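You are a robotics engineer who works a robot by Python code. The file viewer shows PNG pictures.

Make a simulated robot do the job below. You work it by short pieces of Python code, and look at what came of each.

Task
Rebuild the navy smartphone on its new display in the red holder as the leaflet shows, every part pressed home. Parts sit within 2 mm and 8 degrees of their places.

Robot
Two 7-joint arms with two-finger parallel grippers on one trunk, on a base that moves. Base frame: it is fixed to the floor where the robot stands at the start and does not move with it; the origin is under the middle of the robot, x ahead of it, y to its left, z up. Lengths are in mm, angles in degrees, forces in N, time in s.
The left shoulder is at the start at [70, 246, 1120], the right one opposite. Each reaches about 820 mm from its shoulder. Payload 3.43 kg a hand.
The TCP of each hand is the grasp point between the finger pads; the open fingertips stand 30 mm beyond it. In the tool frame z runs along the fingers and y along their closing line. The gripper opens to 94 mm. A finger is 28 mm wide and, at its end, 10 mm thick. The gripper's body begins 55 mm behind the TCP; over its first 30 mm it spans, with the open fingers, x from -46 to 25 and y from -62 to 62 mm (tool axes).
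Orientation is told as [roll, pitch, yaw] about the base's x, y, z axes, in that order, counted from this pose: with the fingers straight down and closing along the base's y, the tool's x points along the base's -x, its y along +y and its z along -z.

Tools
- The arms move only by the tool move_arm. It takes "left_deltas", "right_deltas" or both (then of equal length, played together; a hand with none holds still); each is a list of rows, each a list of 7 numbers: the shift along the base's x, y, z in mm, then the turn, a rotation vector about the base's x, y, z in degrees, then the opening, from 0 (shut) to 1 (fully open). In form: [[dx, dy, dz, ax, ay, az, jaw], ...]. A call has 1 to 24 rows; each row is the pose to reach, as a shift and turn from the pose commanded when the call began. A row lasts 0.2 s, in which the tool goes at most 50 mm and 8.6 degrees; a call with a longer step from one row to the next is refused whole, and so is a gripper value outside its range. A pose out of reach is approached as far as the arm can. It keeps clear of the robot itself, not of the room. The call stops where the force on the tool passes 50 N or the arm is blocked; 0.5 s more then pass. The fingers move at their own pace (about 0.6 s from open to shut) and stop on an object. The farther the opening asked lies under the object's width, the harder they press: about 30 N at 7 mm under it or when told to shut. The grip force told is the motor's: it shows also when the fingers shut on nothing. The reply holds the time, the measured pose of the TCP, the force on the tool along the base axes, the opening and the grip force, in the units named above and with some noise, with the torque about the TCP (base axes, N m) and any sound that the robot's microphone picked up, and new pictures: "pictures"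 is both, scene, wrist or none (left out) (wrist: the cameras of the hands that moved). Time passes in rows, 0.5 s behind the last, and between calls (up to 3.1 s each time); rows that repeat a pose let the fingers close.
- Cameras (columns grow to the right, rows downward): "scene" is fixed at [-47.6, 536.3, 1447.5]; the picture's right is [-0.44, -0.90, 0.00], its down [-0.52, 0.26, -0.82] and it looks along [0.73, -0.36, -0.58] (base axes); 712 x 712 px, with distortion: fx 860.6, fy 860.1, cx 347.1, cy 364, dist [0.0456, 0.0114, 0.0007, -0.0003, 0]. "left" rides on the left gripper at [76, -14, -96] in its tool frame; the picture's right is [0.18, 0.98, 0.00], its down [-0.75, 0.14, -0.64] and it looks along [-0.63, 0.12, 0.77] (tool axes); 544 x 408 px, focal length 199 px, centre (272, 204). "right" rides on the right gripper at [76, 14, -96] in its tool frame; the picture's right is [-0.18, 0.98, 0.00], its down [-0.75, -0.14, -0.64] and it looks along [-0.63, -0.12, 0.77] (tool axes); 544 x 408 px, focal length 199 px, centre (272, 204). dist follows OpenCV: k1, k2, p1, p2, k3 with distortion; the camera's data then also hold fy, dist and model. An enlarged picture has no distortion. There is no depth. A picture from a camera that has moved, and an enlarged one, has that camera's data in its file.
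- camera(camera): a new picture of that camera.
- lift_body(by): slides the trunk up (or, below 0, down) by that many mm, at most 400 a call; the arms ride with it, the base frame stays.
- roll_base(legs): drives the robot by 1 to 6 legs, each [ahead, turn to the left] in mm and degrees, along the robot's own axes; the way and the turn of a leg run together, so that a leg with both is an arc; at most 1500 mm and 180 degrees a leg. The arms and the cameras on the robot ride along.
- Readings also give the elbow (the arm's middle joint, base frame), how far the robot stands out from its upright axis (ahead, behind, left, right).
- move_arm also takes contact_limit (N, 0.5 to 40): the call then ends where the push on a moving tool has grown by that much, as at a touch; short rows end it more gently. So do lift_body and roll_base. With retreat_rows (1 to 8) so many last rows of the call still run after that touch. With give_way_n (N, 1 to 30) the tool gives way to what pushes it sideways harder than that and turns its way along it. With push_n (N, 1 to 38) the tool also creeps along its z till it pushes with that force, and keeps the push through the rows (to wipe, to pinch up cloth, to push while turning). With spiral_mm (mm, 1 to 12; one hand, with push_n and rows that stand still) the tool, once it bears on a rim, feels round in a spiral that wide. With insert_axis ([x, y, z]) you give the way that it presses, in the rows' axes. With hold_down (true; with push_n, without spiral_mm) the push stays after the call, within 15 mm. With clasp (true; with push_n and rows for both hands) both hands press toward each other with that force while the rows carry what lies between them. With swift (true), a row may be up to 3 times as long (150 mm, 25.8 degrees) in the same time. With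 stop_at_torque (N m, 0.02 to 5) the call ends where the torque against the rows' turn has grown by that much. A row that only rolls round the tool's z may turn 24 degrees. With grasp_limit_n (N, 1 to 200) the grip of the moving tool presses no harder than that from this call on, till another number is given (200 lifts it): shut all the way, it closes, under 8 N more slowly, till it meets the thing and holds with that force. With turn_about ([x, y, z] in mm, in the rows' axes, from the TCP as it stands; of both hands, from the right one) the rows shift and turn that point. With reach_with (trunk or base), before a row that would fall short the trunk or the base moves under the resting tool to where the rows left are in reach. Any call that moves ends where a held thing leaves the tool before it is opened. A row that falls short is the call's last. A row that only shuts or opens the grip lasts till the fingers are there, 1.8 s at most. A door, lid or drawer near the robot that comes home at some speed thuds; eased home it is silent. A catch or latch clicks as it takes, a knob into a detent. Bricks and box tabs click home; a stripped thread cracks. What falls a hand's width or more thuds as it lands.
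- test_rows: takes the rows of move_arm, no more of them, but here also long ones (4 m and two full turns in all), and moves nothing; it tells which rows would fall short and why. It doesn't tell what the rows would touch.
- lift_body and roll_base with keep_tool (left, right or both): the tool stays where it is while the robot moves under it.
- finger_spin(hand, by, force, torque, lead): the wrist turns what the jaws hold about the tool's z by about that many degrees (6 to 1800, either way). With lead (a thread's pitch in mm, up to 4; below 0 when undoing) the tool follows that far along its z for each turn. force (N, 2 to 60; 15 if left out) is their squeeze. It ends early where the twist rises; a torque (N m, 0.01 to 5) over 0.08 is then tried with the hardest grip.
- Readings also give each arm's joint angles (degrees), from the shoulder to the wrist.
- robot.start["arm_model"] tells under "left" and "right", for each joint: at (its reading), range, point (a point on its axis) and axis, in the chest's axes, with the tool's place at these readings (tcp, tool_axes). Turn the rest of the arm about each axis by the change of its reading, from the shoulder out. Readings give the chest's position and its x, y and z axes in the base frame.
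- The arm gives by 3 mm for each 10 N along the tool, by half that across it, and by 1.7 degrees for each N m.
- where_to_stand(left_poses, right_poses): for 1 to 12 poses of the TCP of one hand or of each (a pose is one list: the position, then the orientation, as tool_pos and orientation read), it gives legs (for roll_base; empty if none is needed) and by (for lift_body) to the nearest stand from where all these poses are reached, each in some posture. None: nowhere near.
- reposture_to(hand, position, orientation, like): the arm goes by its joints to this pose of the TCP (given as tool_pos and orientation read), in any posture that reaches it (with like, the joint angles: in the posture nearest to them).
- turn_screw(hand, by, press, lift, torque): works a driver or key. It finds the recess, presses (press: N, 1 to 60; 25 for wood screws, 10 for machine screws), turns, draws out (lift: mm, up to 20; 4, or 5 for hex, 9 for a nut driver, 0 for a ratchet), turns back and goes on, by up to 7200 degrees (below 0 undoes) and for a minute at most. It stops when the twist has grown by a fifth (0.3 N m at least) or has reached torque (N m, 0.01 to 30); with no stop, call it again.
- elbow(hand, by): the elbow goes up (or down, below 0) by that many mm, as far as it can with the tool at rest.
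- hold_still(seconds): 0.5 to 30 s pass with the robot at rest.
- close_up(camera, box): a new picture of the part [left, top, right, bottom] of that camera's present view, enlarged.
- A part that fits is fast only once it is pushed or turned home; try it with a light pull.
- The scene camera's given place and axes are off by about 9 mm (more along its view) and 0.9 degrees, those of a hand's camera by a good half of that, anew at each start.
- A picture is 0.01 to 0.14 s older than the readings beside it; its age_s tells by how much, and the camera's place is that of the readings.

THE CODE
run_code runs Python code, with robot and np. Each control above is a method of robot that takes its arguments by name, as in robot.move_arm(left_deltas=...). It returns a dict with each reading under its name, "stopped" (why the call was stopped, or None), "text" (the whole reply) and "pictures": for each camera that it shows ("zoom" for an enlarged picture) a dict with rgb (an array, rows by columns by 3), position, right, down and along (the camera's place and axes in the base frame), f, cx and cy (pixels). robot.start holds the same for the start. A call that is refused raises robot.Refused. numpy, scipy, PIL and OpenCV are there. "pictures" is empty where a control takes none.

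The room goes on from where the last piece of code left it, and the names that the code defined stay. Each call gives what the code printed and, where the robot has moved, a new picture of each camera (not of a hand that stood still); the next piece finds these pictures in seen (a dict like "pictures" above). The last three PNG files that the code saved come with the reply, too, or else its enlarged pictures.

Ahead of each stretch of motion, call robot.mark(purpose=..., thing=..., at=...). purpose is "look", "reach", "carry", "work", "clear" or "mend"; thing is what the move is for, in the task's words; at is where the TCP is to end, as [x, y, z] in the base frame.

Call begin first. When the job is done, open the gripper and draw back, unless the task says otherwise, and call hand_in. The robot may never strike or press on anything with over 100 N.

Request:
begin()

```text
The code runs in /workdir/runs/start0.
time_s: 0.0
left_tool_pos: [526.8, 267.8, 1121.5]
left_orientation: [0.1, 0.0, -0.1]
left_contact_force: [-0.3, -0.2, -0.3]
left_ft_torque: [0.02, 0.01, -0.02]
left_opening: 94.1
left_grip_force: 0.0
left_joint angles: [159.7, 6.1, 2.3, 86.7, 18.6, -87.1, 27.5]
left_elbow: [198.6, 277.4, 1382.0]
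right_tool_pos: [439.3, -226.6, 1051.0]
right_orientation: [0.0, 0.0, -0.1]
right_contact_force: [0.6, -0.9, -0.3]
right_ft_torque: [0.01, -0.01, -0.02]
right_opening: 94.2
right_grip_force: 0.0
right_joint angles: [169.0, 15.3, 11.6, 114.6, -0.9, -69.2, 38.6]
right_elbow: [152.3, -316.7, 1388.3]
trunk travel left (down, up): [-700.0, 140.0]
robot x, y, heading: [1.2, -5.6, 0.2]
stands out: [583.0, 272.0, 330.0, 380.0]
chest position: [-0.8, -0.5, 1120.1]
chest axes: [[1.0, 0.0, -0.0001], [0.0, 1.0, 0.0], [0.0001, 0.0, 1.0]]
at 0 s; pictures: scene, right, left
```

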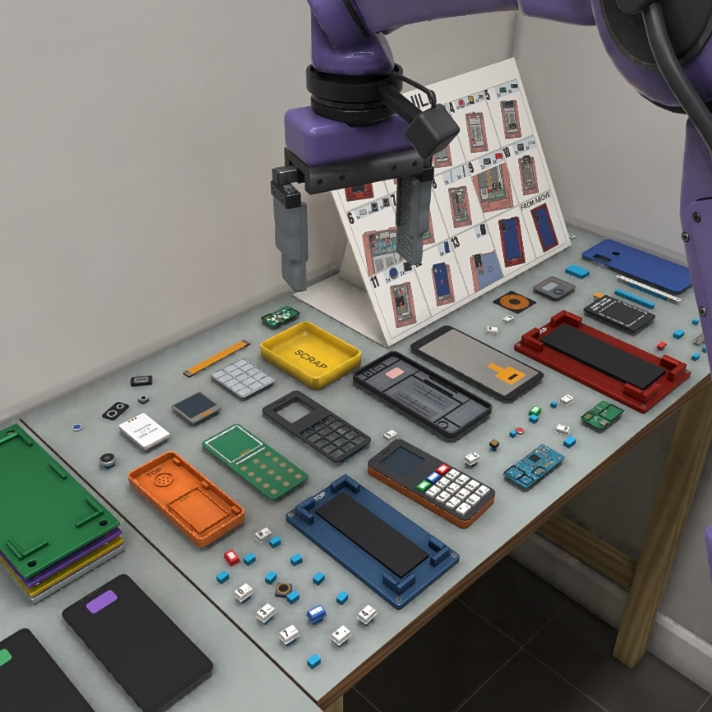

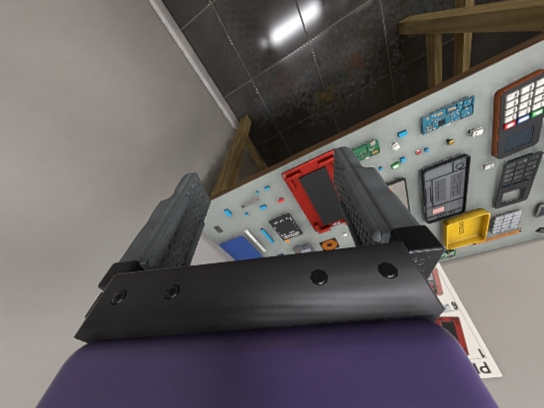

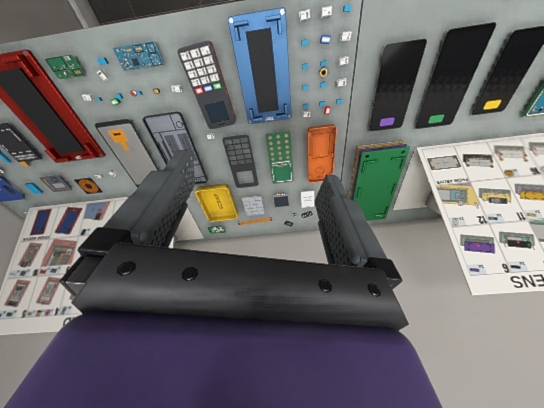

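```python
print(robot.start.keys())
print({k:(v if k not in('pictures','text','arm_model') else None) for k,v in robot.start.items()})
print(robot.start['arm_model'])
for k,p in robot.start['pictures'].items():
    print(k,{a:b for a,b in p.items() if a!='rgb'})
from PIL import Image
def zoom(cam,box,name=None):
    r=robot.close_up(camera=cam,box=box)
    p=r['pictures']['zoom']
    if name: Image.fromarray(p['rgb']).save(name)
    return p
z1=zoom('scene',[330,50,580,350],'z1.png')
z2=zoom('scene',[480,220,712,452],'z2.png')
z3=zoom('scene',[340,300,600,520],'z3.png')
print(z1['rgb'].shape,{a:b for a,b in z1.items() if a!='rgb'})
```

```text
dict_keys(['stopped', 'text', 'time_s', 'left_tool_pos', 'left_orientation', 'left_contact_force', 'left_ft_torque', 'left_opening', 'left_grip_force', 'left_joint angles', 'left_elbow', 'right_tool_pos', 'right_orientation', 'right_contact_force', 'right_ft_torque', 'right_opening', 'right_grip_force', 'right_joint angles', 'right_elbow', 'trunk travel left (down, up)', 'robot x, y, heading', 'stands out', 'chest position', 'chest axes', 'pictures', 'arm_model'])
{'stopped': None, 'text': None, 'time_s': 0.0, 'left_tool_pos': [526.8, 267.8, 1121.5], 'left_orientation': [0.1, 0.0, -0.1], 'left_contact_force': [-0.3, -0.2, -0.3], 'left_ft_torque': [0.02, 0.01, -0.02], 'left_opening': 94.1, 'left_grip_force': 0.0, 'left_joint angles': [159.7, 6.1, 2.3, 86.7, 18.6, -87.1, 27.5], 'left_elbow': [198.6, 277.4, 1382.0], 'right_tool_pos': [439.3, -226.6, 1051.0], 'right_orientation': [0.0, 0.0, -0.1], 'right_contact_force': [0.6, -0.9, -0.3], 'right_ft_torque': [0.01, -0.01, -0.02], 'right_opening': 94.2, 'right_grip_force': 0.0, 'right_joint angles': [169.0, 15.3, 11.6, 114.6, -0.9, -69.2, 38.6], 'right_elbow': [152.3, -316.7, 1388.3], 'trunk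 travel left (down, up)': [-700.0, 140.0], 'robot x, y, heading': [1.2, -5.6, 0.2], 'stands out': [583.0, 272.0, 330.0, 380.0], 'chest position': [-0.8, -0.5, 1120.1], 'chest axes': [[1.0, 0.0, -0.0001], [0.0, 1.0, 0.0], [0.0001, 0.0, 1.0]], 'pictures': None, 'arm_model': None}
{'left': {'at': [159.71, 6.07, 2.3, 86.68, 18.65, -87.11, 27.46], 'range': [[-66.0, 170.0], [-23.0, 147.0], [-147.0, 147.0], [2.0, 144.0], [-164.0, 164.0], [-164.0, 164.0], [-172.0, 172.0]], 'point': [[69.9, 177.1, 0.1], [69.9, 246.3, 0.1], [99.8, 255.5, 81.1], [197.5, 275.7, 260.0], [308.5, 275.3, 257.4], [526.2, 267.6, 191.9], [526.2, 267.6, 136.9]], 'axis': [[0.0, -1.0, 0.0], [-0.938, 0.0, 0.3466], [-0.3446, -0.1058, -0.9327], [0.0011, 0.9936, -0.1131], [-0.9571, 0.0338, 0.2878], [-0.3993, -0.7684, 0.5001], [-0.0002, 0.0, 1.0]], 'slides': [False, False, False, False, False, False, False], 'tcp': [526.2, 267.6, 1.9], 'tool_axes': [[-1.0, -0.0001, -0.0002], [-0.0001, 1.0, 0.0], [0.0002, 0.0, -1.0]]}, 'right': {'at': [169.01, 15.31, 11.64, 114.61, -0.91, -69.19, 38.59], 'range': [[-66.0, 170.0], [-23.0, 147.0], [-147.0, 147.0], [2.0, 144.0], [-164.0, 164.0], [-164.0, 164.0], [-172.0, 172.0]], 'point': [[69.9, -177.1, 0.1], [69.9, -246.3, 0.1], [85.8, -269.2, 82.3], [151.9, -317.0, 270.2], [255.2, -291.0, 238.8], [438.7, -225.7, 121.4], [438.7, -225.7, 66.4]], 'axis': [[0.0, -1.0, 0.0], [0.9817, 0.0, -0.1905], [0.1838, -0.2641, 0.9468], [-0.1488, 0.9447, 0.2924], [0.8069, 0.2869, -0.5164], [0.5403, -0.6766, -0.5003], [0.0001, 0.0003, -1.0]], 'slides': [False, False, False, False, False, False, False], 'tcp': [438.7, -225.7, -68.6], 'tool_axes': [[-1.0, -0.0002, -0.0001], [-0.0002, 1.0, 0.0003], [0.0001, 0.0003, -1.0]]}}
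scene {'position': array([ -47.6,  536.3, 1447.5]), 'right': array([-0.4414, -0.8973,  0.    ]), 'down': array([-0.5197,  0.2557, -0.8152]), 'along': array([ 0.7315, -0.3598, -0.5792]), 'f': 860.6, 'cx': 347.1, 'cy': 364.0, 'fy': 860.1, 'dist': array([ 0.0456,  0.0114,  0.0007, -0.0003,  0.    ]), 'model': 'radial', 'age_s': 0.062}
right {'position': array([ 362.5, -210.7, 1146.9]), 'right': array([0.184 , 0.9829, 0.001 ]), 'down': array([ 0.7526, -0.1416,  0.643 ]), 'along': array([ 0.6321, -0.1176, -0.7658]), 'f': 198.6, 'cx': 272.0, 'cy': 204.0, 'age_s': 0.028}
left {'position': array([ 450.4,  252. , 1217.4]), 'right': array([-1.846e-01,  9.828e-01,  9.000e-04]), 'down': array([0.7538, 0.141 , 0.6418]), 'along': array([ 0.6307,  0.1191, -0.7668]), 'f': 198.6, 'cx': 272.0, 'cy': 204.0, 'age_s': 0.02}
(712, 712, 3) {'position': array([ -47.6,  536.3, 1447.5]), 'right': array([-0.4414, -0.8973,  0.    ]), 'down': array([-0.5197,  0.2557, -0.8152]), 'along': array([ 0.7315, -0.3598, -0.5792]), 'f': 2052.8, 'cx': 99.5, 'cy': 745.3, 'age_s': 0.062}
at 0 s; pictures: z1.png, z2.png, z3.png
```

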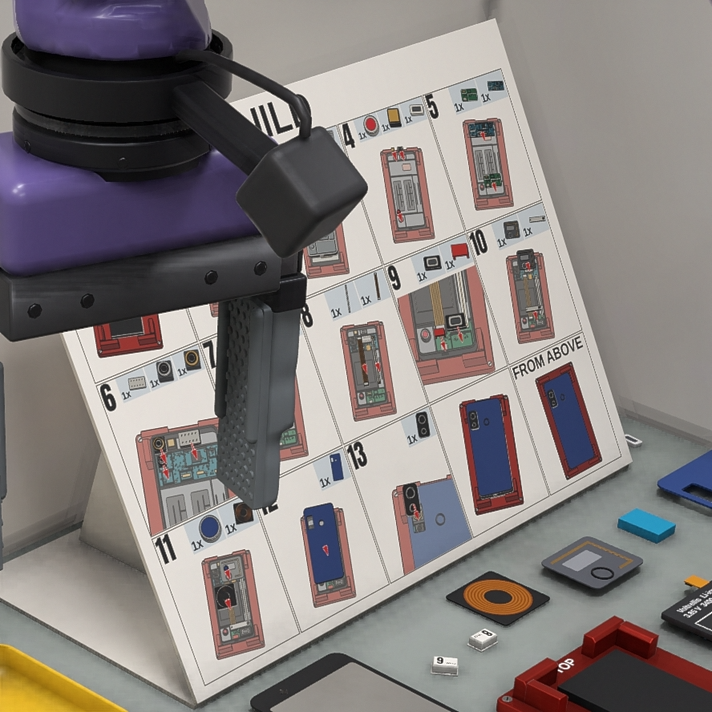

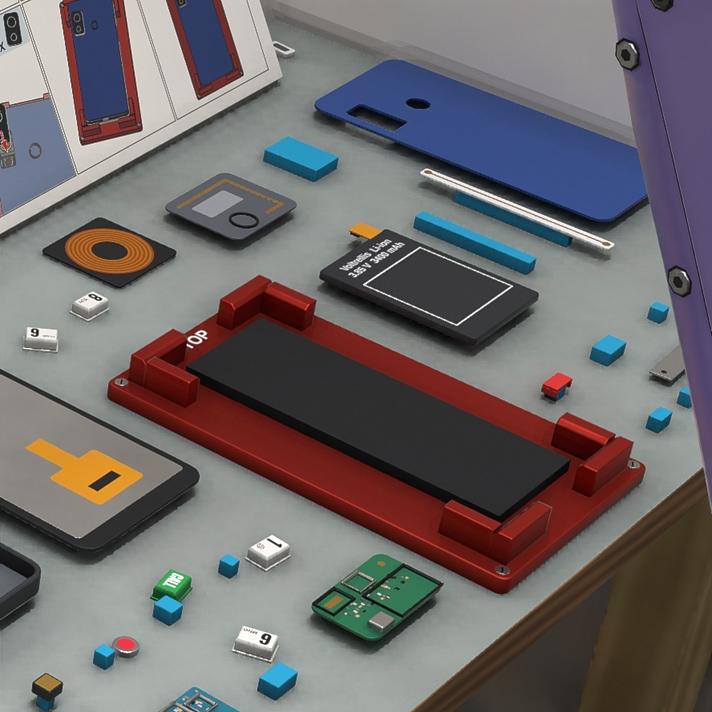

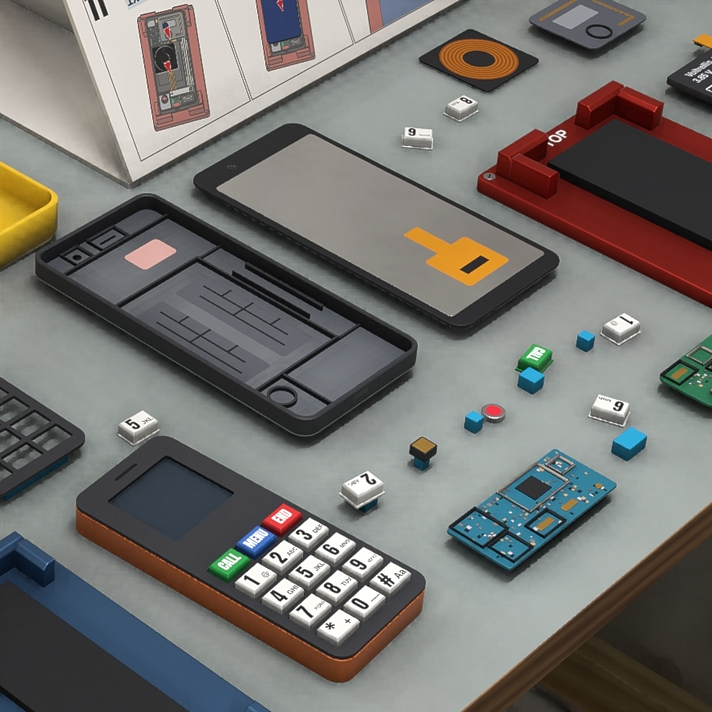

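```python
z1=zoom('scene',[420,70,545,195],'z1.png')
z2=zoom('scene',[440,150,565,275],'z2.png')
z3=zoom('scene',[350,195,490,335],'z3.png')
```

```text
at 0 s; pictures: z1.png, z2.png, z3.png
```

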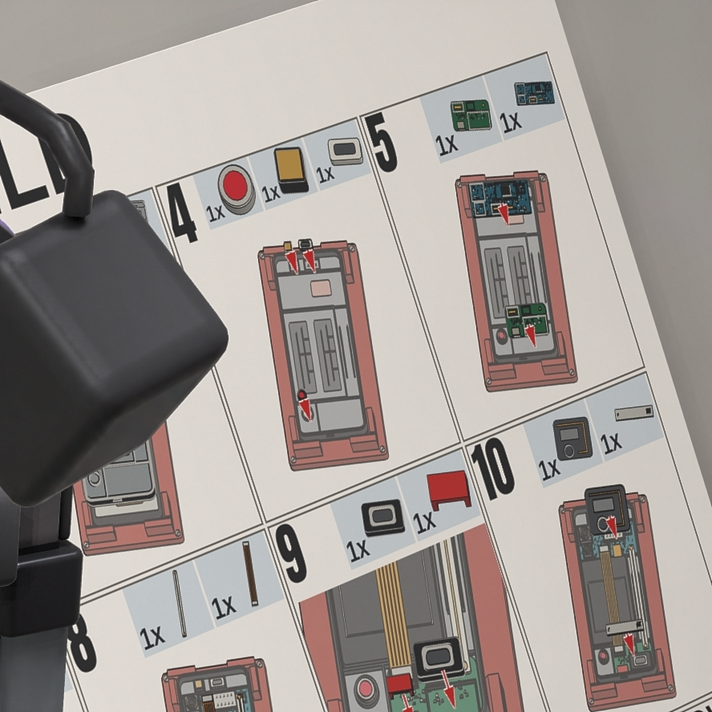

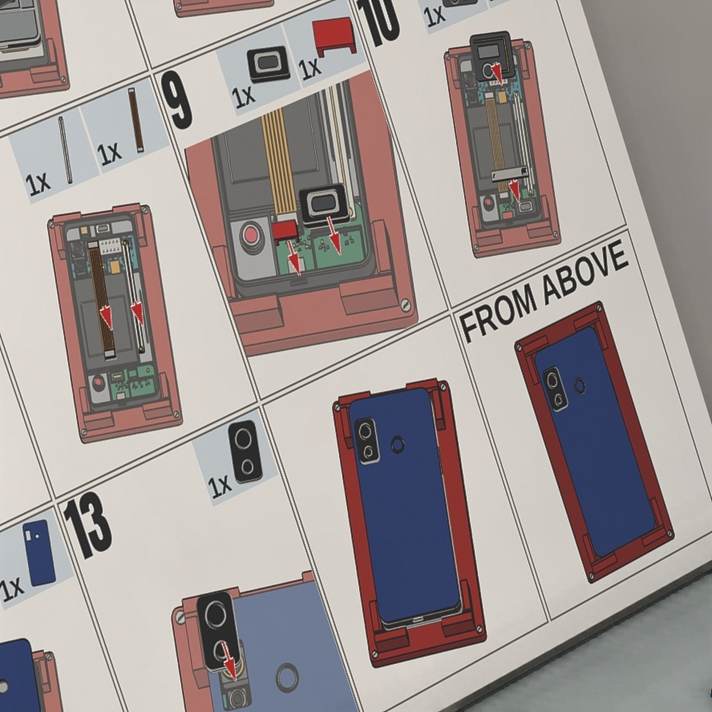

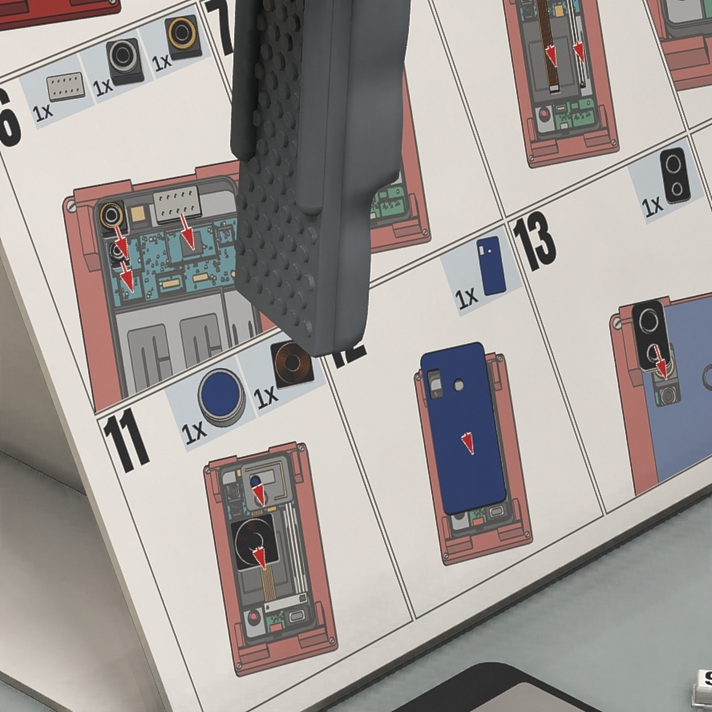

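```python
z1=zoom('left',[0,195,140,335],'z1.png')
z2=zoom('right',[200,140,380,280],'z2.png')
z3=zoom('left',[0,40,200,240],'z3.png')
```

```text
at 0 s; pictures: z1.png, z2.png, z3.png
```

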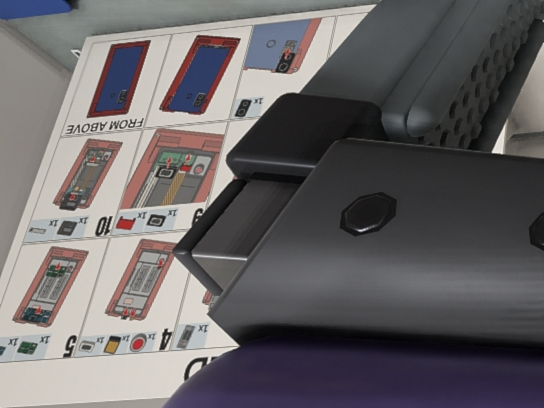

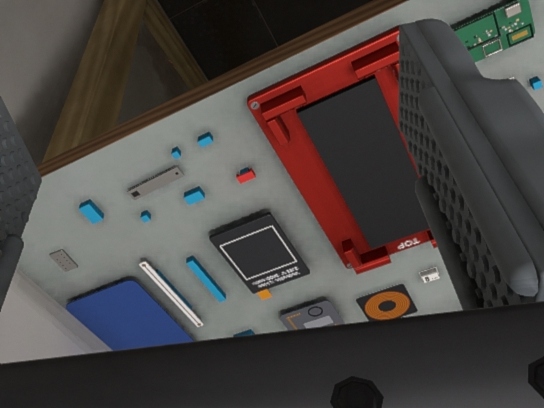

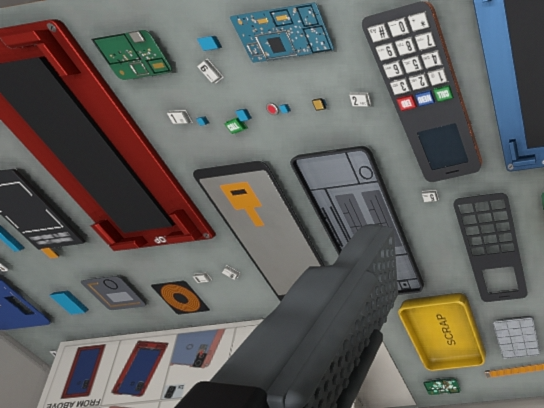

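```python
z1=zoom('scene',[50,340,230,520],'z1.png')
z2=zoom('scene',[170,280,370,480],'z2.png')
z3=zoom('scene',[200,500,400,700],'z3.png')
```

```text
at 0 s; pictures: z1.png, z2.png, z3.png
```

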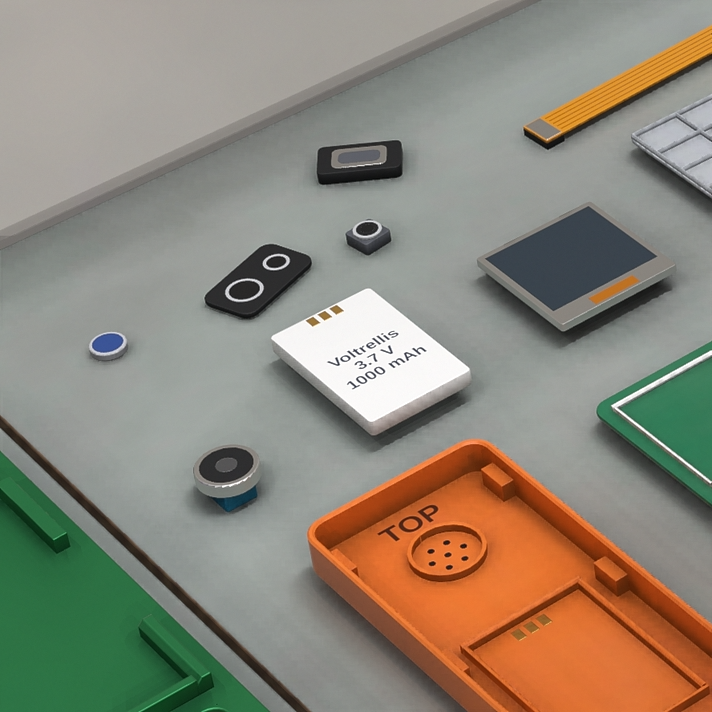

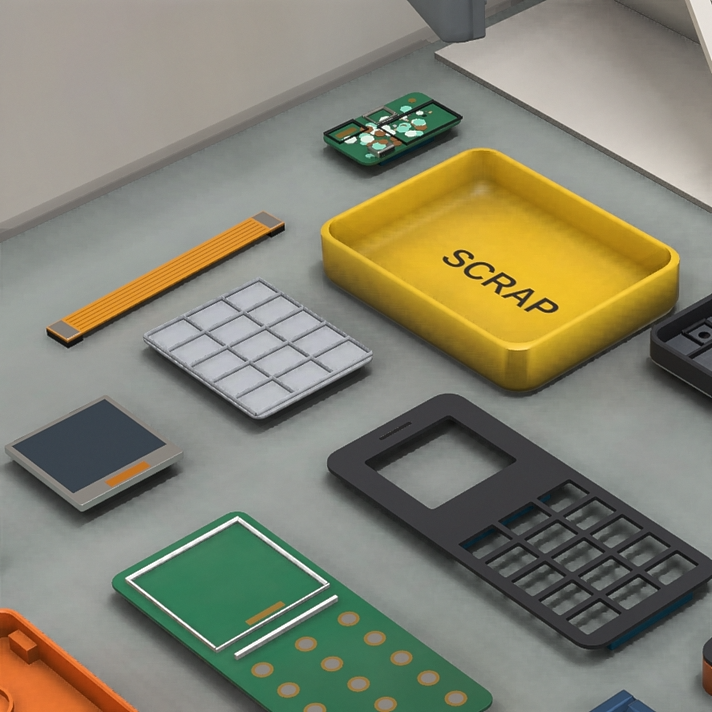

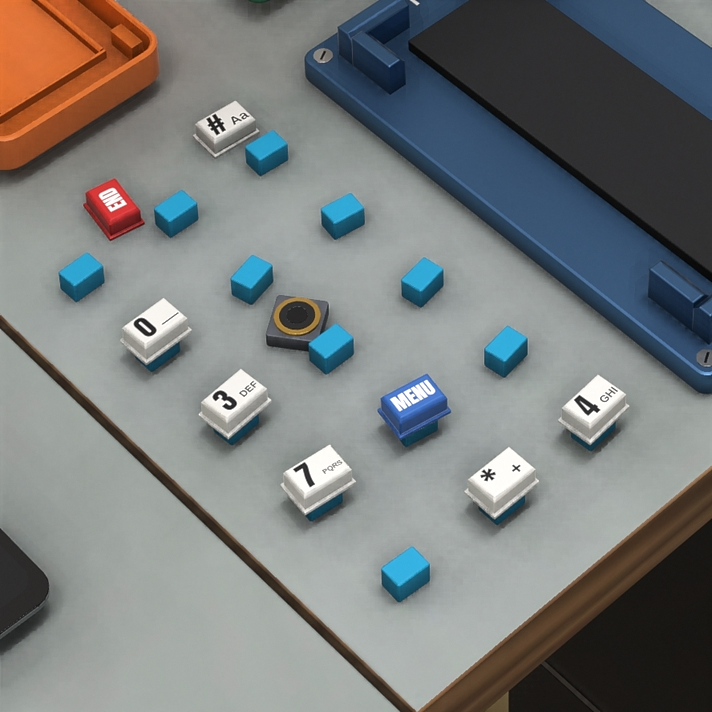

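```python
z1=zoom('scene',[450,380,570,500],'z1.png')
z2=zoom('scene',[592,270,712,390],'z2.png')
z3=zoom('scene',[540,210,660,330],'z3.png')
```

```text
at 0 s; pictures: z1.png, z2.png, z3.png
```

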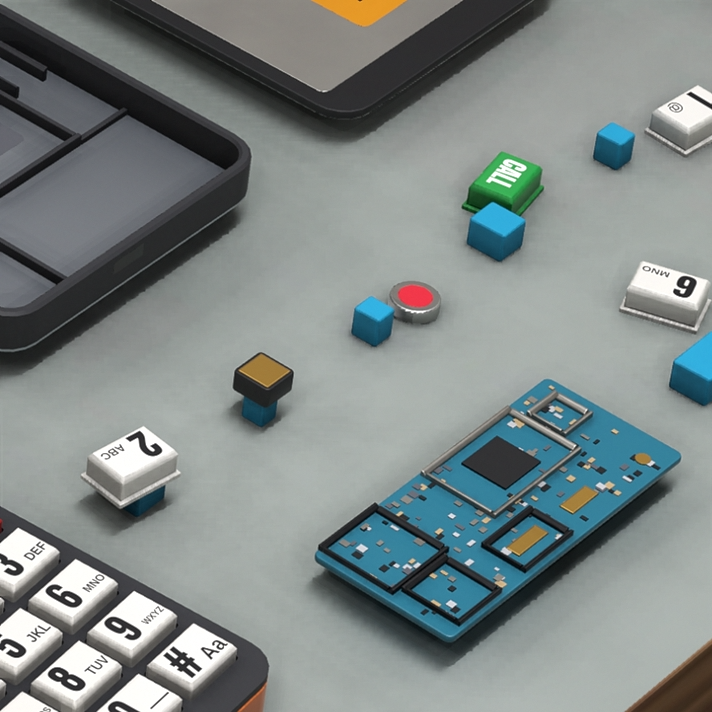

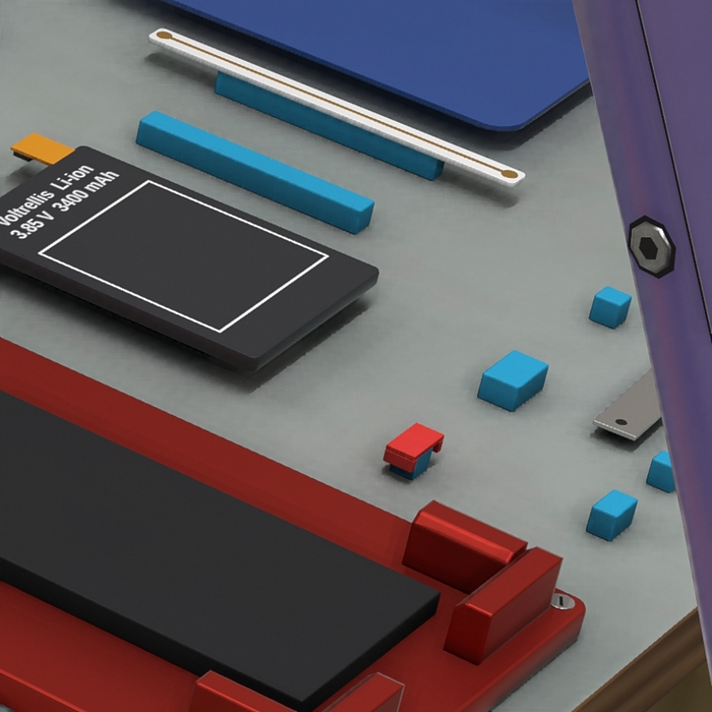

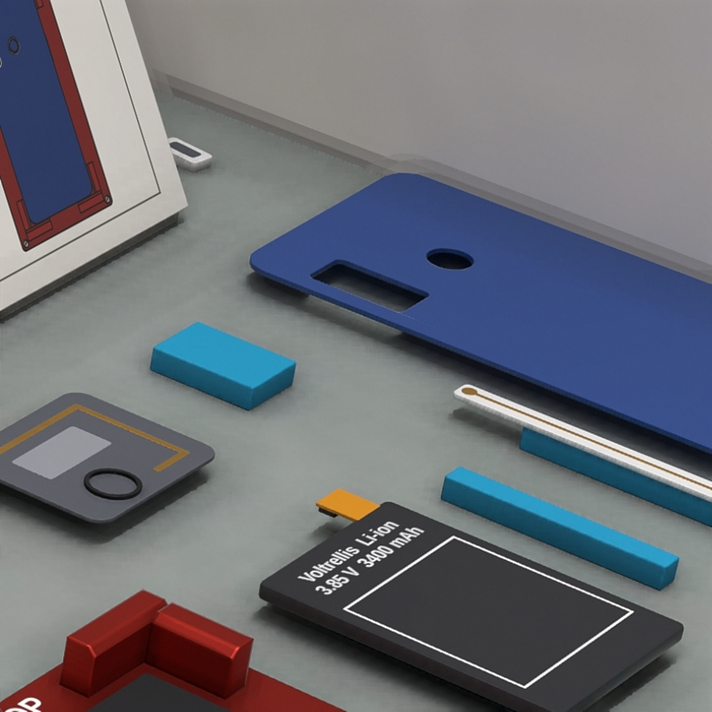

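```python
import cv2, pickle
from scipy.spatial.transform import Rotation as Rot
np.set_printoptions(precision=2,suppress=True,linewidth=150)
def ray(p,uv):
    u,v=uv
    if 'dist' in p and p.get('dist') is not None:
        K=np.array([[p['f'],0,p['cx']],[0,p.get('fy',p['f']),p['cy']],[0,0,1]])
        x,y=cv2.undistortPoints(np.array([[[u,v]]],float),K,np.array(p['dist'])).ravel()
    else:
        x,y=(u-p['cx'])/p['f'],(v-p['cy'])/p['f']
    d=x*np.array(p['right'])+y*np.array(p['down'])+np.array(p['along'])
    return np.array(p['position'],float),d/np.linalg.norm(d)
def onz(p,uv,z):
    o,d=ray(p,uv); return o+d*(z-o[2])/d[2]
def proj(p,X):
    X=np.atleast_2d(X)-p['position']
    c=np.stack([X@p['right'],X@p['down'],X@p['along']],1)
    x=c[:,0]/c[:,2];y=c[:,1]/c[:,2]
    if 'dist' in p and p.get('dist') is not None:
        k1,k2,p1,p2,k3=p['dist'];r2=x*x+y*y;f=1+k1*r2+k2*r2**2+k3*r2**3
        x,y=x*f+2*p1*x*y+p2*(r2+2*x*x),y*f+p1*(r2+2*y*y)+2*p2*x*y
    return np.stack([x*p['f']+p['cx'],y*p.get('fy',p['f'])+p['cy']],1)
def tri(obs):
    A=np.zeros((3,3));b=np.zeros(3);R=[]
    for p,uv in obs:
        o,d=ray(p,uv);M=np.eye(3)-np.outer(d,d);A+=M;b+=M@o;R.append((o,M))
    X=np.linalg.solve(A,b)
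    return X,[np.linalg.norm(M@(X-o)) for o,M in R]
S0=robot.start['pictures']
sA=zoom('scene',[480,220,712,452]); lA=zoom('left',[0,40,200,240]); rA=zoom('right',[200,140,380,280])
print({a:b for a,b in lA.items() if a!='rgb'})
print('screw near-right',tri([(sA,(633,465)),(rA,(255,105))]))
print('screw near-left',tri([(sA,(502,570)),(lA,(52,27))]))
print('screw far-left',tri([(sA,(121,381)),(lA,(207,235))]))
print('coil',tri([(sA,(109,250)),(lA,(180,297)),(rA,(387,306))]))
print('red clip',tri([(sA,(557,381)),(rA,(246,175))]))
```

```text
{'position': array([ 450.4,  252. , 1217.4]), 'right': array([-0.18,  0.98,  0.  ]), 'down': array([0.75, 0.14, 0.64]), 'along': array([ 0.63,  0.12, -0.77]), 'f': 405.2, 'cx': 554.9, 'cy': 334.6, 'age_s': 0.02}
screw near-right (array([ 557.36, -226.84,  819.75]), [np.float64(9.10946323472564), np.float64(9.109463234725585)])
screw near-left (array([ 550.49, -168.87,  780.64]), [np.float64(0.44192488888020015), np.float64(0.4419248888803158)])
screw far-left (array([ 740.24, -114.82,  773.62]), [np.float64(2.104751874795837), np.float64(2.1047518747960026)])
coil (array([ 800.79, -140.23,  812.81]), [np.float64(9.462691836426744), np.float64(6.0314336403898405), np.float64(3.6964281065136797)])
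red clip (array([ 614.19, -240.66,  821.7 ]), [np.float64(7.594506686377324), np.float64(7.594506686377396)])
at 0 s; pictures: 017_zoom.png, 018_zoom.png, 019_zoom.png
```

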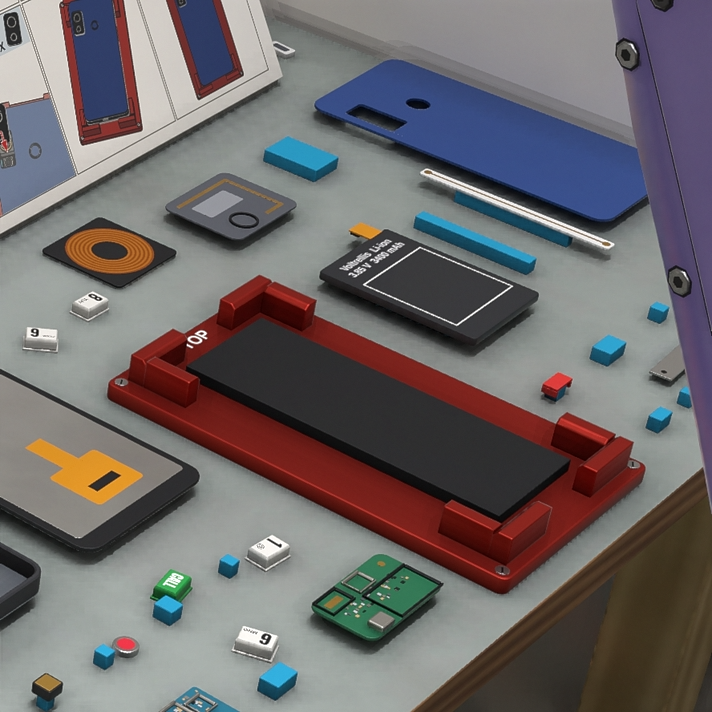

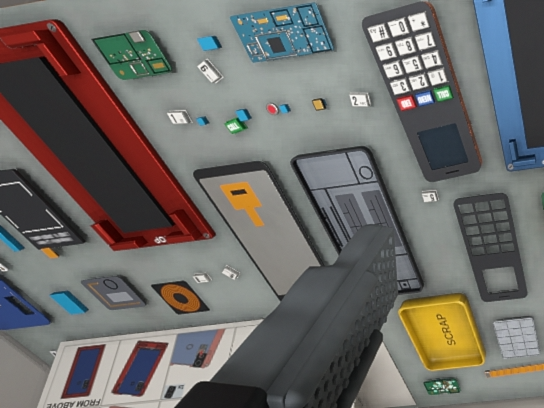

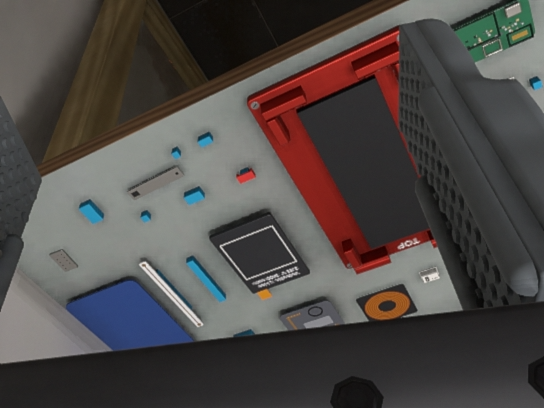

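```python
z1=zoom('scene',[250,150,450,310],'z1.png')
z2=zoom('scene',[350,325,495,470],'z2.png')
z3=zoom('left',[110,130,420,300],'z3.png')
for k in range(3):
    r=robot.camera(camera='left'); print({a:b for a,b in r.items() if a not in('pictures','text')}); print(r['pictures']['left']['position'],r['pictures']['left']['along'])
```

```text
{'stopped': None, 'taken': ''}
[ 450.4  252.  1217.4] [ 0.63  0.12 -0.77]
{'stopped': None, 'taken': ''}
[ 450.4  252.  1217.4] [ 0.63  0.12 -0.77]
{'stopped': None, 'taken': ''}
[ 450.4  252.  1217.4] [ 0.63  0.12 -0.77]
at 0 s; pictures: z1.png, z2.png, z3.png
```

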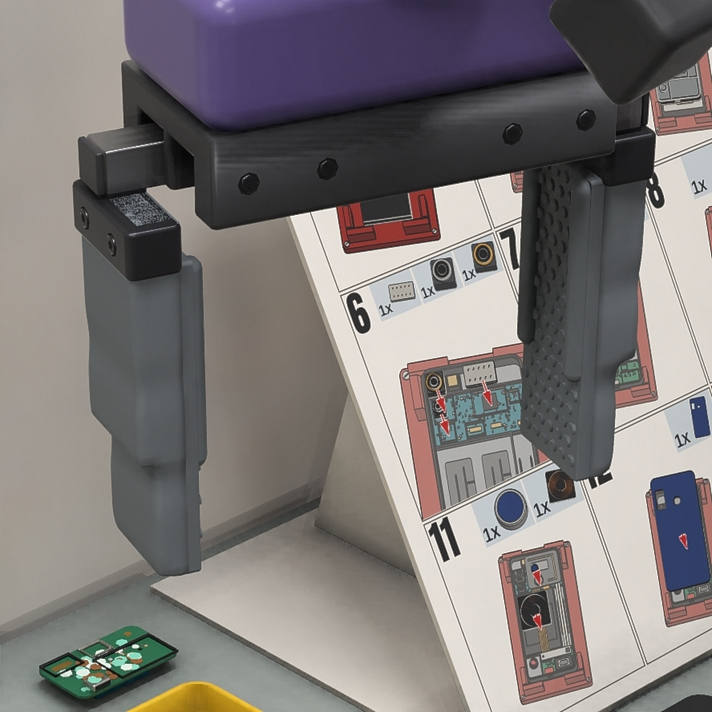

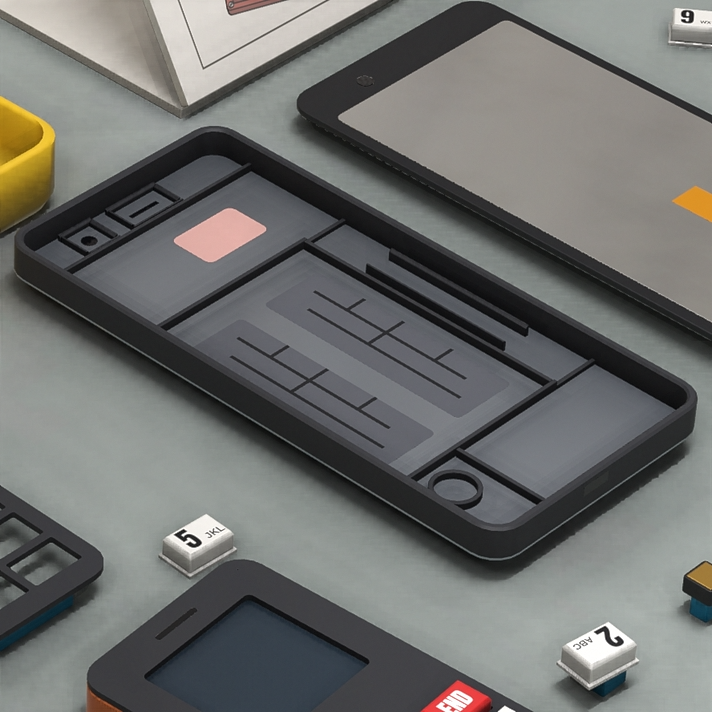

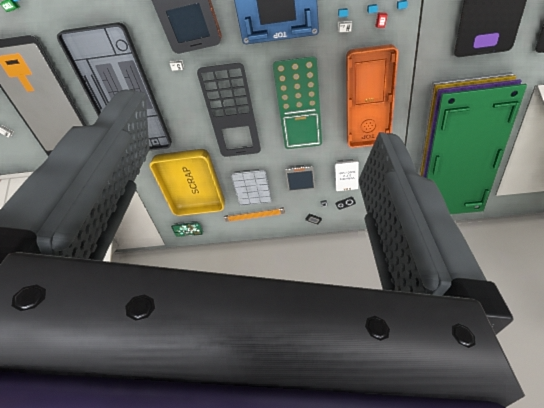

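```python
def tiles(cam,boxes):
    return [zoom(cam,list(b)) for b in boxes]
def grid(x0,y0,x1,y1,w,h,ov=10):
    xs=np.linspace(x0,x1-w,int(np.ceil((x1-x0-w)/(w-ov)))+1).astype(int) if x1-x0>w else [x0]
    ys=np.linspace(y0,y1-h,int(np.ceil((y1-y0-h)/(h-ov)))+1).astype(int) if y1-y0>h else [y0]
    return [[int(x),int(y),int(x+w),int(y+h)] for y in ys for x in xs]
def ortho(ps,O,ex,ey,w,h,res):
    # O: centre, ex: picture right, ey: picture down
    if isinstance(ps,dict): ps=[ps]
    W,H=int(w/res),int(h/res)
    u,v=np.meshgrid((np.arange(W)-W/2+.5)*res,(np.arange(H)-H/2+.5)*res)
    X=np.array(O,float)+u.reshape(-1,1)*np.array(ex)+v.reshape(-1,1)*np.array(ey)
    out=np.zeros((H,W,3),np.uint8);best=np.zeros((H,W))
    for p in ps:
        q=proj(p,X).reshape(H,W,2).astype(np.float32)-0.5
        hh,ww=p['rgb'].shape[:2]
        front=((X-p['position'])@p['along']).reshape(H,W)>0
        m=np.minimum(np.minimum(q[...,0],ww-1-q[...,0]),np.minimum(q[...,1],hh-1-q[...,1]))*front
        im=cv2.remap(p['rgb'],q[...,0],q[...,1],cv2.INTER_CUBIC)
        k=m>best; out[k]=im[k]; best[k]=m[k]
    return out
ST0=tiles('scene',grid(0,190,712,712,180,180))
LT0=tiles('left',grid(0,0,400,260,136,102))
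RT0=tiles('right',grid(190,60,544,270,136,102))
pickle.dump((ST0,LT0,RT0),open('t0.pkl','wb'))
a=np.radians(16); EX=np.array([np.sin(a),-np.cos(a),0]); EY=-np.array([np.cos(a),np.sin(a),0])
for n,T in (('s',ST0),('l',LT0),('r',RT0)):
    Image.fromarray(ortho(T,[630,20,775],EX,EY,1000,540,0.7)).save(f'o{n}.png')
```

```text
at 0 s; pictures: os.png, ol.png, or.png
```

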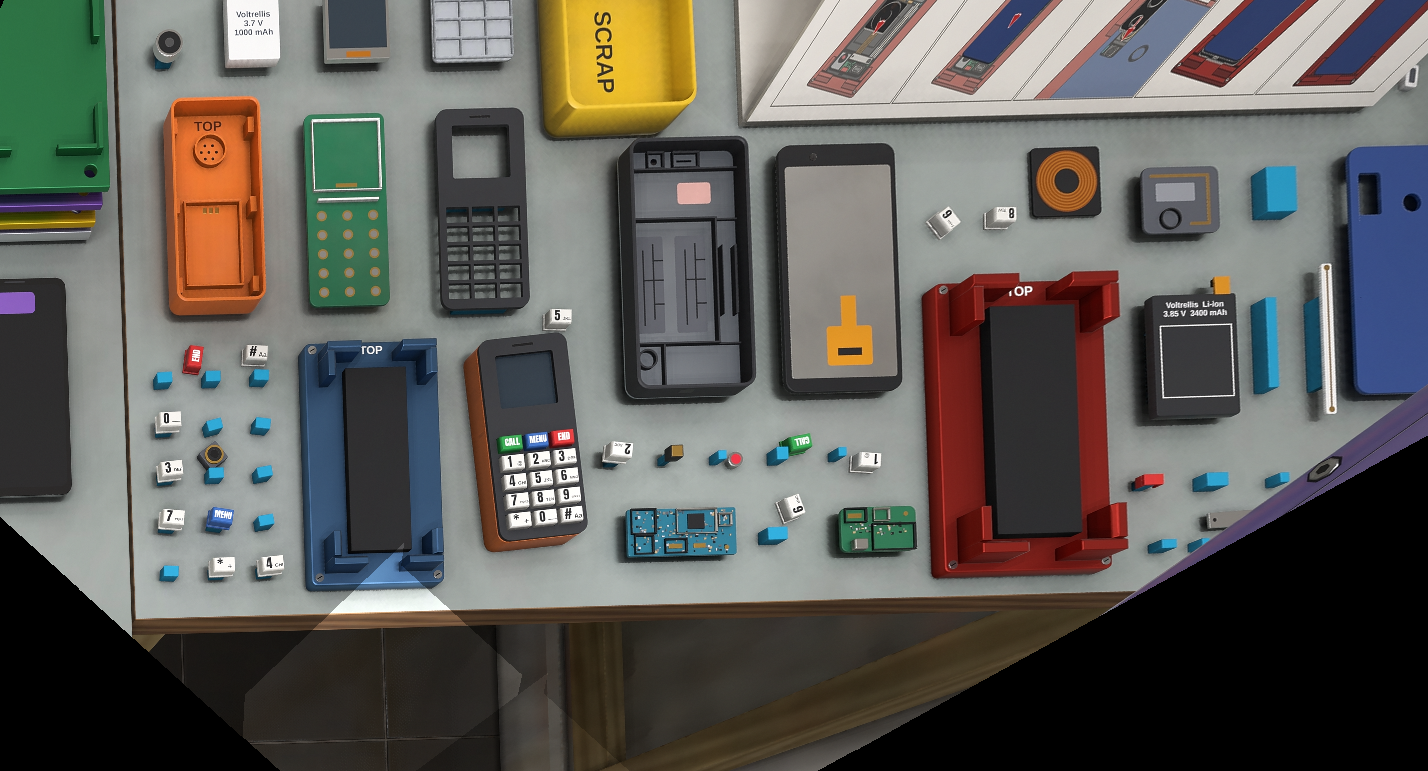

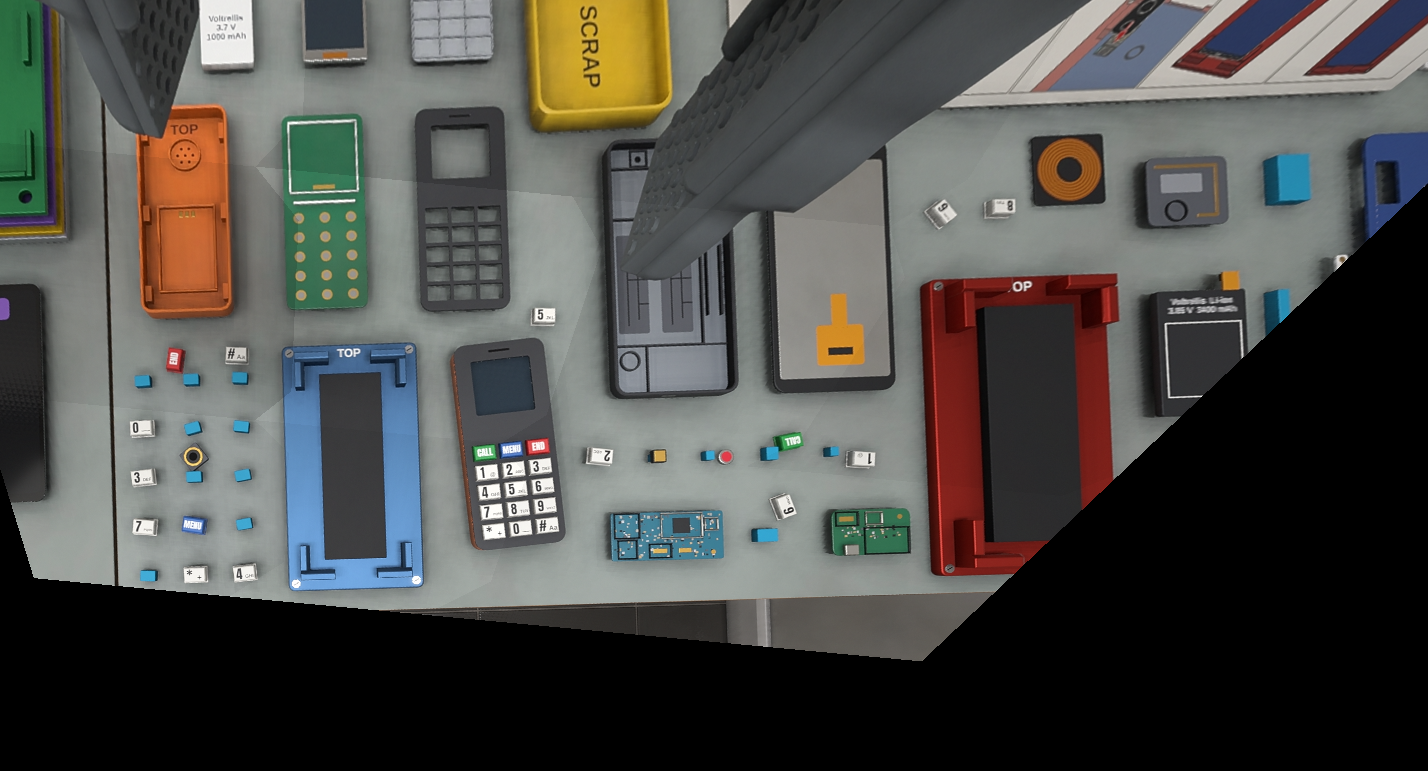

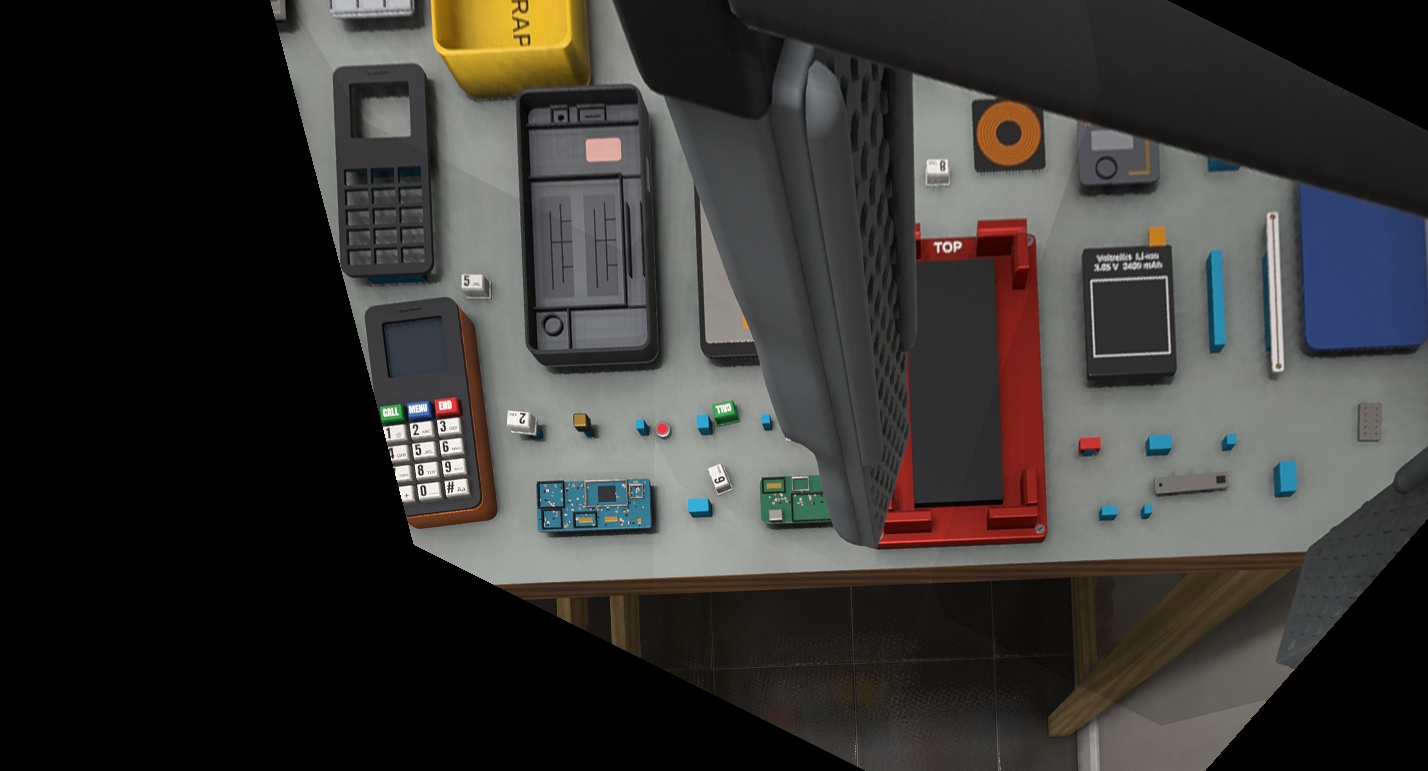

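```python
from scipy.optimize import least_squares
def opx(uv,O=[630,20,775],w=1000,h=540,res=0.7,ex=EX,ey=EY):
    W,H=int(w/res),int(h/res)
    return np.array(O,float)+(uv[0]-W/2)*res*ex+(uv[1]-H/2)*res*ey
C={'vib':dict(s=(735,459),l=(726,457),r=(663,430),h=3),
'fcam':dict(s=(675,451),l=(658,456),r=(580,420),h=10),
'coil':dict(s=(1066,180),l=(1069,168),r=(1008,132),h=2),
'chip':dict(s=(696,521),l=(681,525),r=(606,493),h=8),
'ring':dict(s=(647,359),l=(629,361),r=(553,325),h=9),
'aring':dict(s=(1171,218),l=(1177,210),r=(1105,167),h=9),
'btab':dict(s=(1221,285),l=(1230,280),r=(1157,236),h=9),
'clip':dict(s=(1151,479),r=(1090,444),h=9),
'cx1':dict(s=(1326,267),r=(1273,216),h=8),'cx2':dict(s=(1332,409),r=(1277,368),h=8),
'gcam':dict(s=(214,454),l=(193,456),h=5),
'b1':dict(s=(312,349),l=(289,353),h=6),'b2':dict(s=(319,578),l=(296,583),h=6),'b3':dict(s=(437,574),l=(416,580),h=6),
'osp':dict(s=(210,151),l=(185,155),h=8),
'r1':dict(s=(943,290),l=(938,286),h=6),'r2':dict(s=(950,569),l=(949,568),h=6),'r3':dict(s=(1106,561),r=(1039,529),h=6)}
cams={'s':S0['scene'],'l':S0['left'],'r':S0['right']}
names=list(C)
def res0(x,full=False):
    R=[];zt=x[18]
    for i,k in enumerate('slr'):
        sc=(9,0.9) if k=='s' else (4,0.5)
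        R+=list(x[6*i:6*i+3]/sc[0]*1.7)+list(x[6*i+3:6*i+6]/sc[1]*1.7)
    for j,n in enumerate(names):
        X=x[19+3*j:22+3*j]
        R.append((X[2]-zt-C[n]['h'])/2)
        for i,k in enumerate('slr'):
            if k in C[n]:
                o=cams[k]['position'];d=opx(C[n][k])-o;d/=np.linalg.norm(d)
                d=Rot.from_rotvec(np.radians(x[6*i+3:6*i+6])).apply(d);o=o+x[6*i:6*i+3]
                R+=list(np.cross(d,X-o)/0.5)
    return np.array(R)
x0=np.r_[np.zeros(18),800,np.concatenate([opx(C[n]['s']) for n in names])]
s=least_squares(res0,x0);print(s.cost,s.x[:18].reshape(3,6),s.x[18])
for j,n in enumerate(names):print(n,s.x[19+3*j:22+3*j])
cov=np.linalg.inv(s.jac.T@s.jac);print(np.sqrt(np.diag(cov))[:22])
```

```text
18.619052121053656 [[12.81  4.18 -7.85 -0.33 -0.16  0.35]
 [-3.44  1.79  2.67  0.58  0.06  0.25]
 [ 0.91 -2.61 -1.12 -0.1   0.19 -0.23]] 800.9522963045334
vib [572.78  20.96 803.1 ]
fcam [559.17  67.15 811.03]
coil [ 816.51 -140.64  802.79]
chip [520.38  39.93 809.68]
ring [613.35 101.21 809.45]
aring [ 802.68 -206.91  810.11]
btab [ 768.12 -250.04  811.31]
clip [ 634.81 -245.28  808.02]
cx1 [ 803.22 -317.34  808.85]
cx2 [ 711.89 -345.87  809.63]
gcam [475.67 356.87 804.55]
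b1 [557.95 314.84 807.57]
b2 [414.62 268.   807.08]
b3 [438.71 193.73 807.8 ]
osp [663.28 416.49 808.38]
r1 [715.82 -76.73 807.71]
r2 [ 543.05 -137.18  804.33]
r3 [ 572.58 -229.08  809.77]
[3.58 3.39 3.23 0.13 0.19 0.18 1.84 1.96 1.84 0.15 0.21 0.18 1.87 2.21 2.   0.22 0.2  0.2  3.13 2.51 2.09 3.07]
at 0 s; pictures: none, as the robot has not moved
```

```python
CORR0={k:s.x[6*i:6*i+6].copy() for i,k in enumerate('slr')}
def corr(p,c):
    q=dict(p);R=Rot.from_rotvec(np.radians(c[3:]))
    q['position']=p['position']+c[:3]
    for k in('right','down','along'):q[k]=R.apply(p[k])
    return q
STc=[corr(p,CORR0['s']) for p in ST0];LTc=[corr(p,CORR0['l']) for p in LT0];RTc=[corr(p,CORR0['r']) for p in RT0]
a=np.radians(18); EX=np.array([np.sin(a),-np.cos(a),0]); EY=-np.array([np.cos(a),np.sin(a),0])
from PIL import ImageDraw
def gridimg(im,w,h,res,step=50,c=(0,0)):
    I=Image.fromarray(im);d=ImageDraw.Draw(I);W,H=I.size
    for x in np.arange(np.ceil((c[0]-w/2)/step)*step,c[0]+w/2,step):
        u=(x-c[0])/res+W/2;d.line([u,0,u,8],fill=(255,255,0));d.text((u+2,8),'%g'%x,fill=(255,255,0))
        for y in np.arange(np.ceil((c[1]-h/2)/step)*step,c[1]+h/2,step):
            v=-(y-c[1])/res+H/2;d.line([u-3,v,u+3,v],fill=(255,255,0));d.line([u,v-3,u,v+3],fill=(255,255,0))
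    for y in np.arange(np.ceil((c[1]-h/2)/step)*step,c[1]+h/2,step):
        v=-(y-c[1])/res+H/2;d.text((2,v-5),'%g'%y,fill=(255,255,0))
    return I
# table frame: u to the right, v away from the robot, origin at the base origin
def T2B(u,v,z=801): return u*EX-v*EY+np.array([0,0,z])
def B2T(X): X=np.array(X,float);return np.array([X@EX,-(X@EY),X[2]])
for n,T in (('s',STc),('l',LTc),('r',RTc)):
    gridimg(ortho(T,T2B(200,690,804),EX,EY,1000,500,0.7),1000,500,0.7,c=(200,690)).save(f'o{n}.png')
```

```text
at 0 s; pictures: os.png, ol.png, or.png
```

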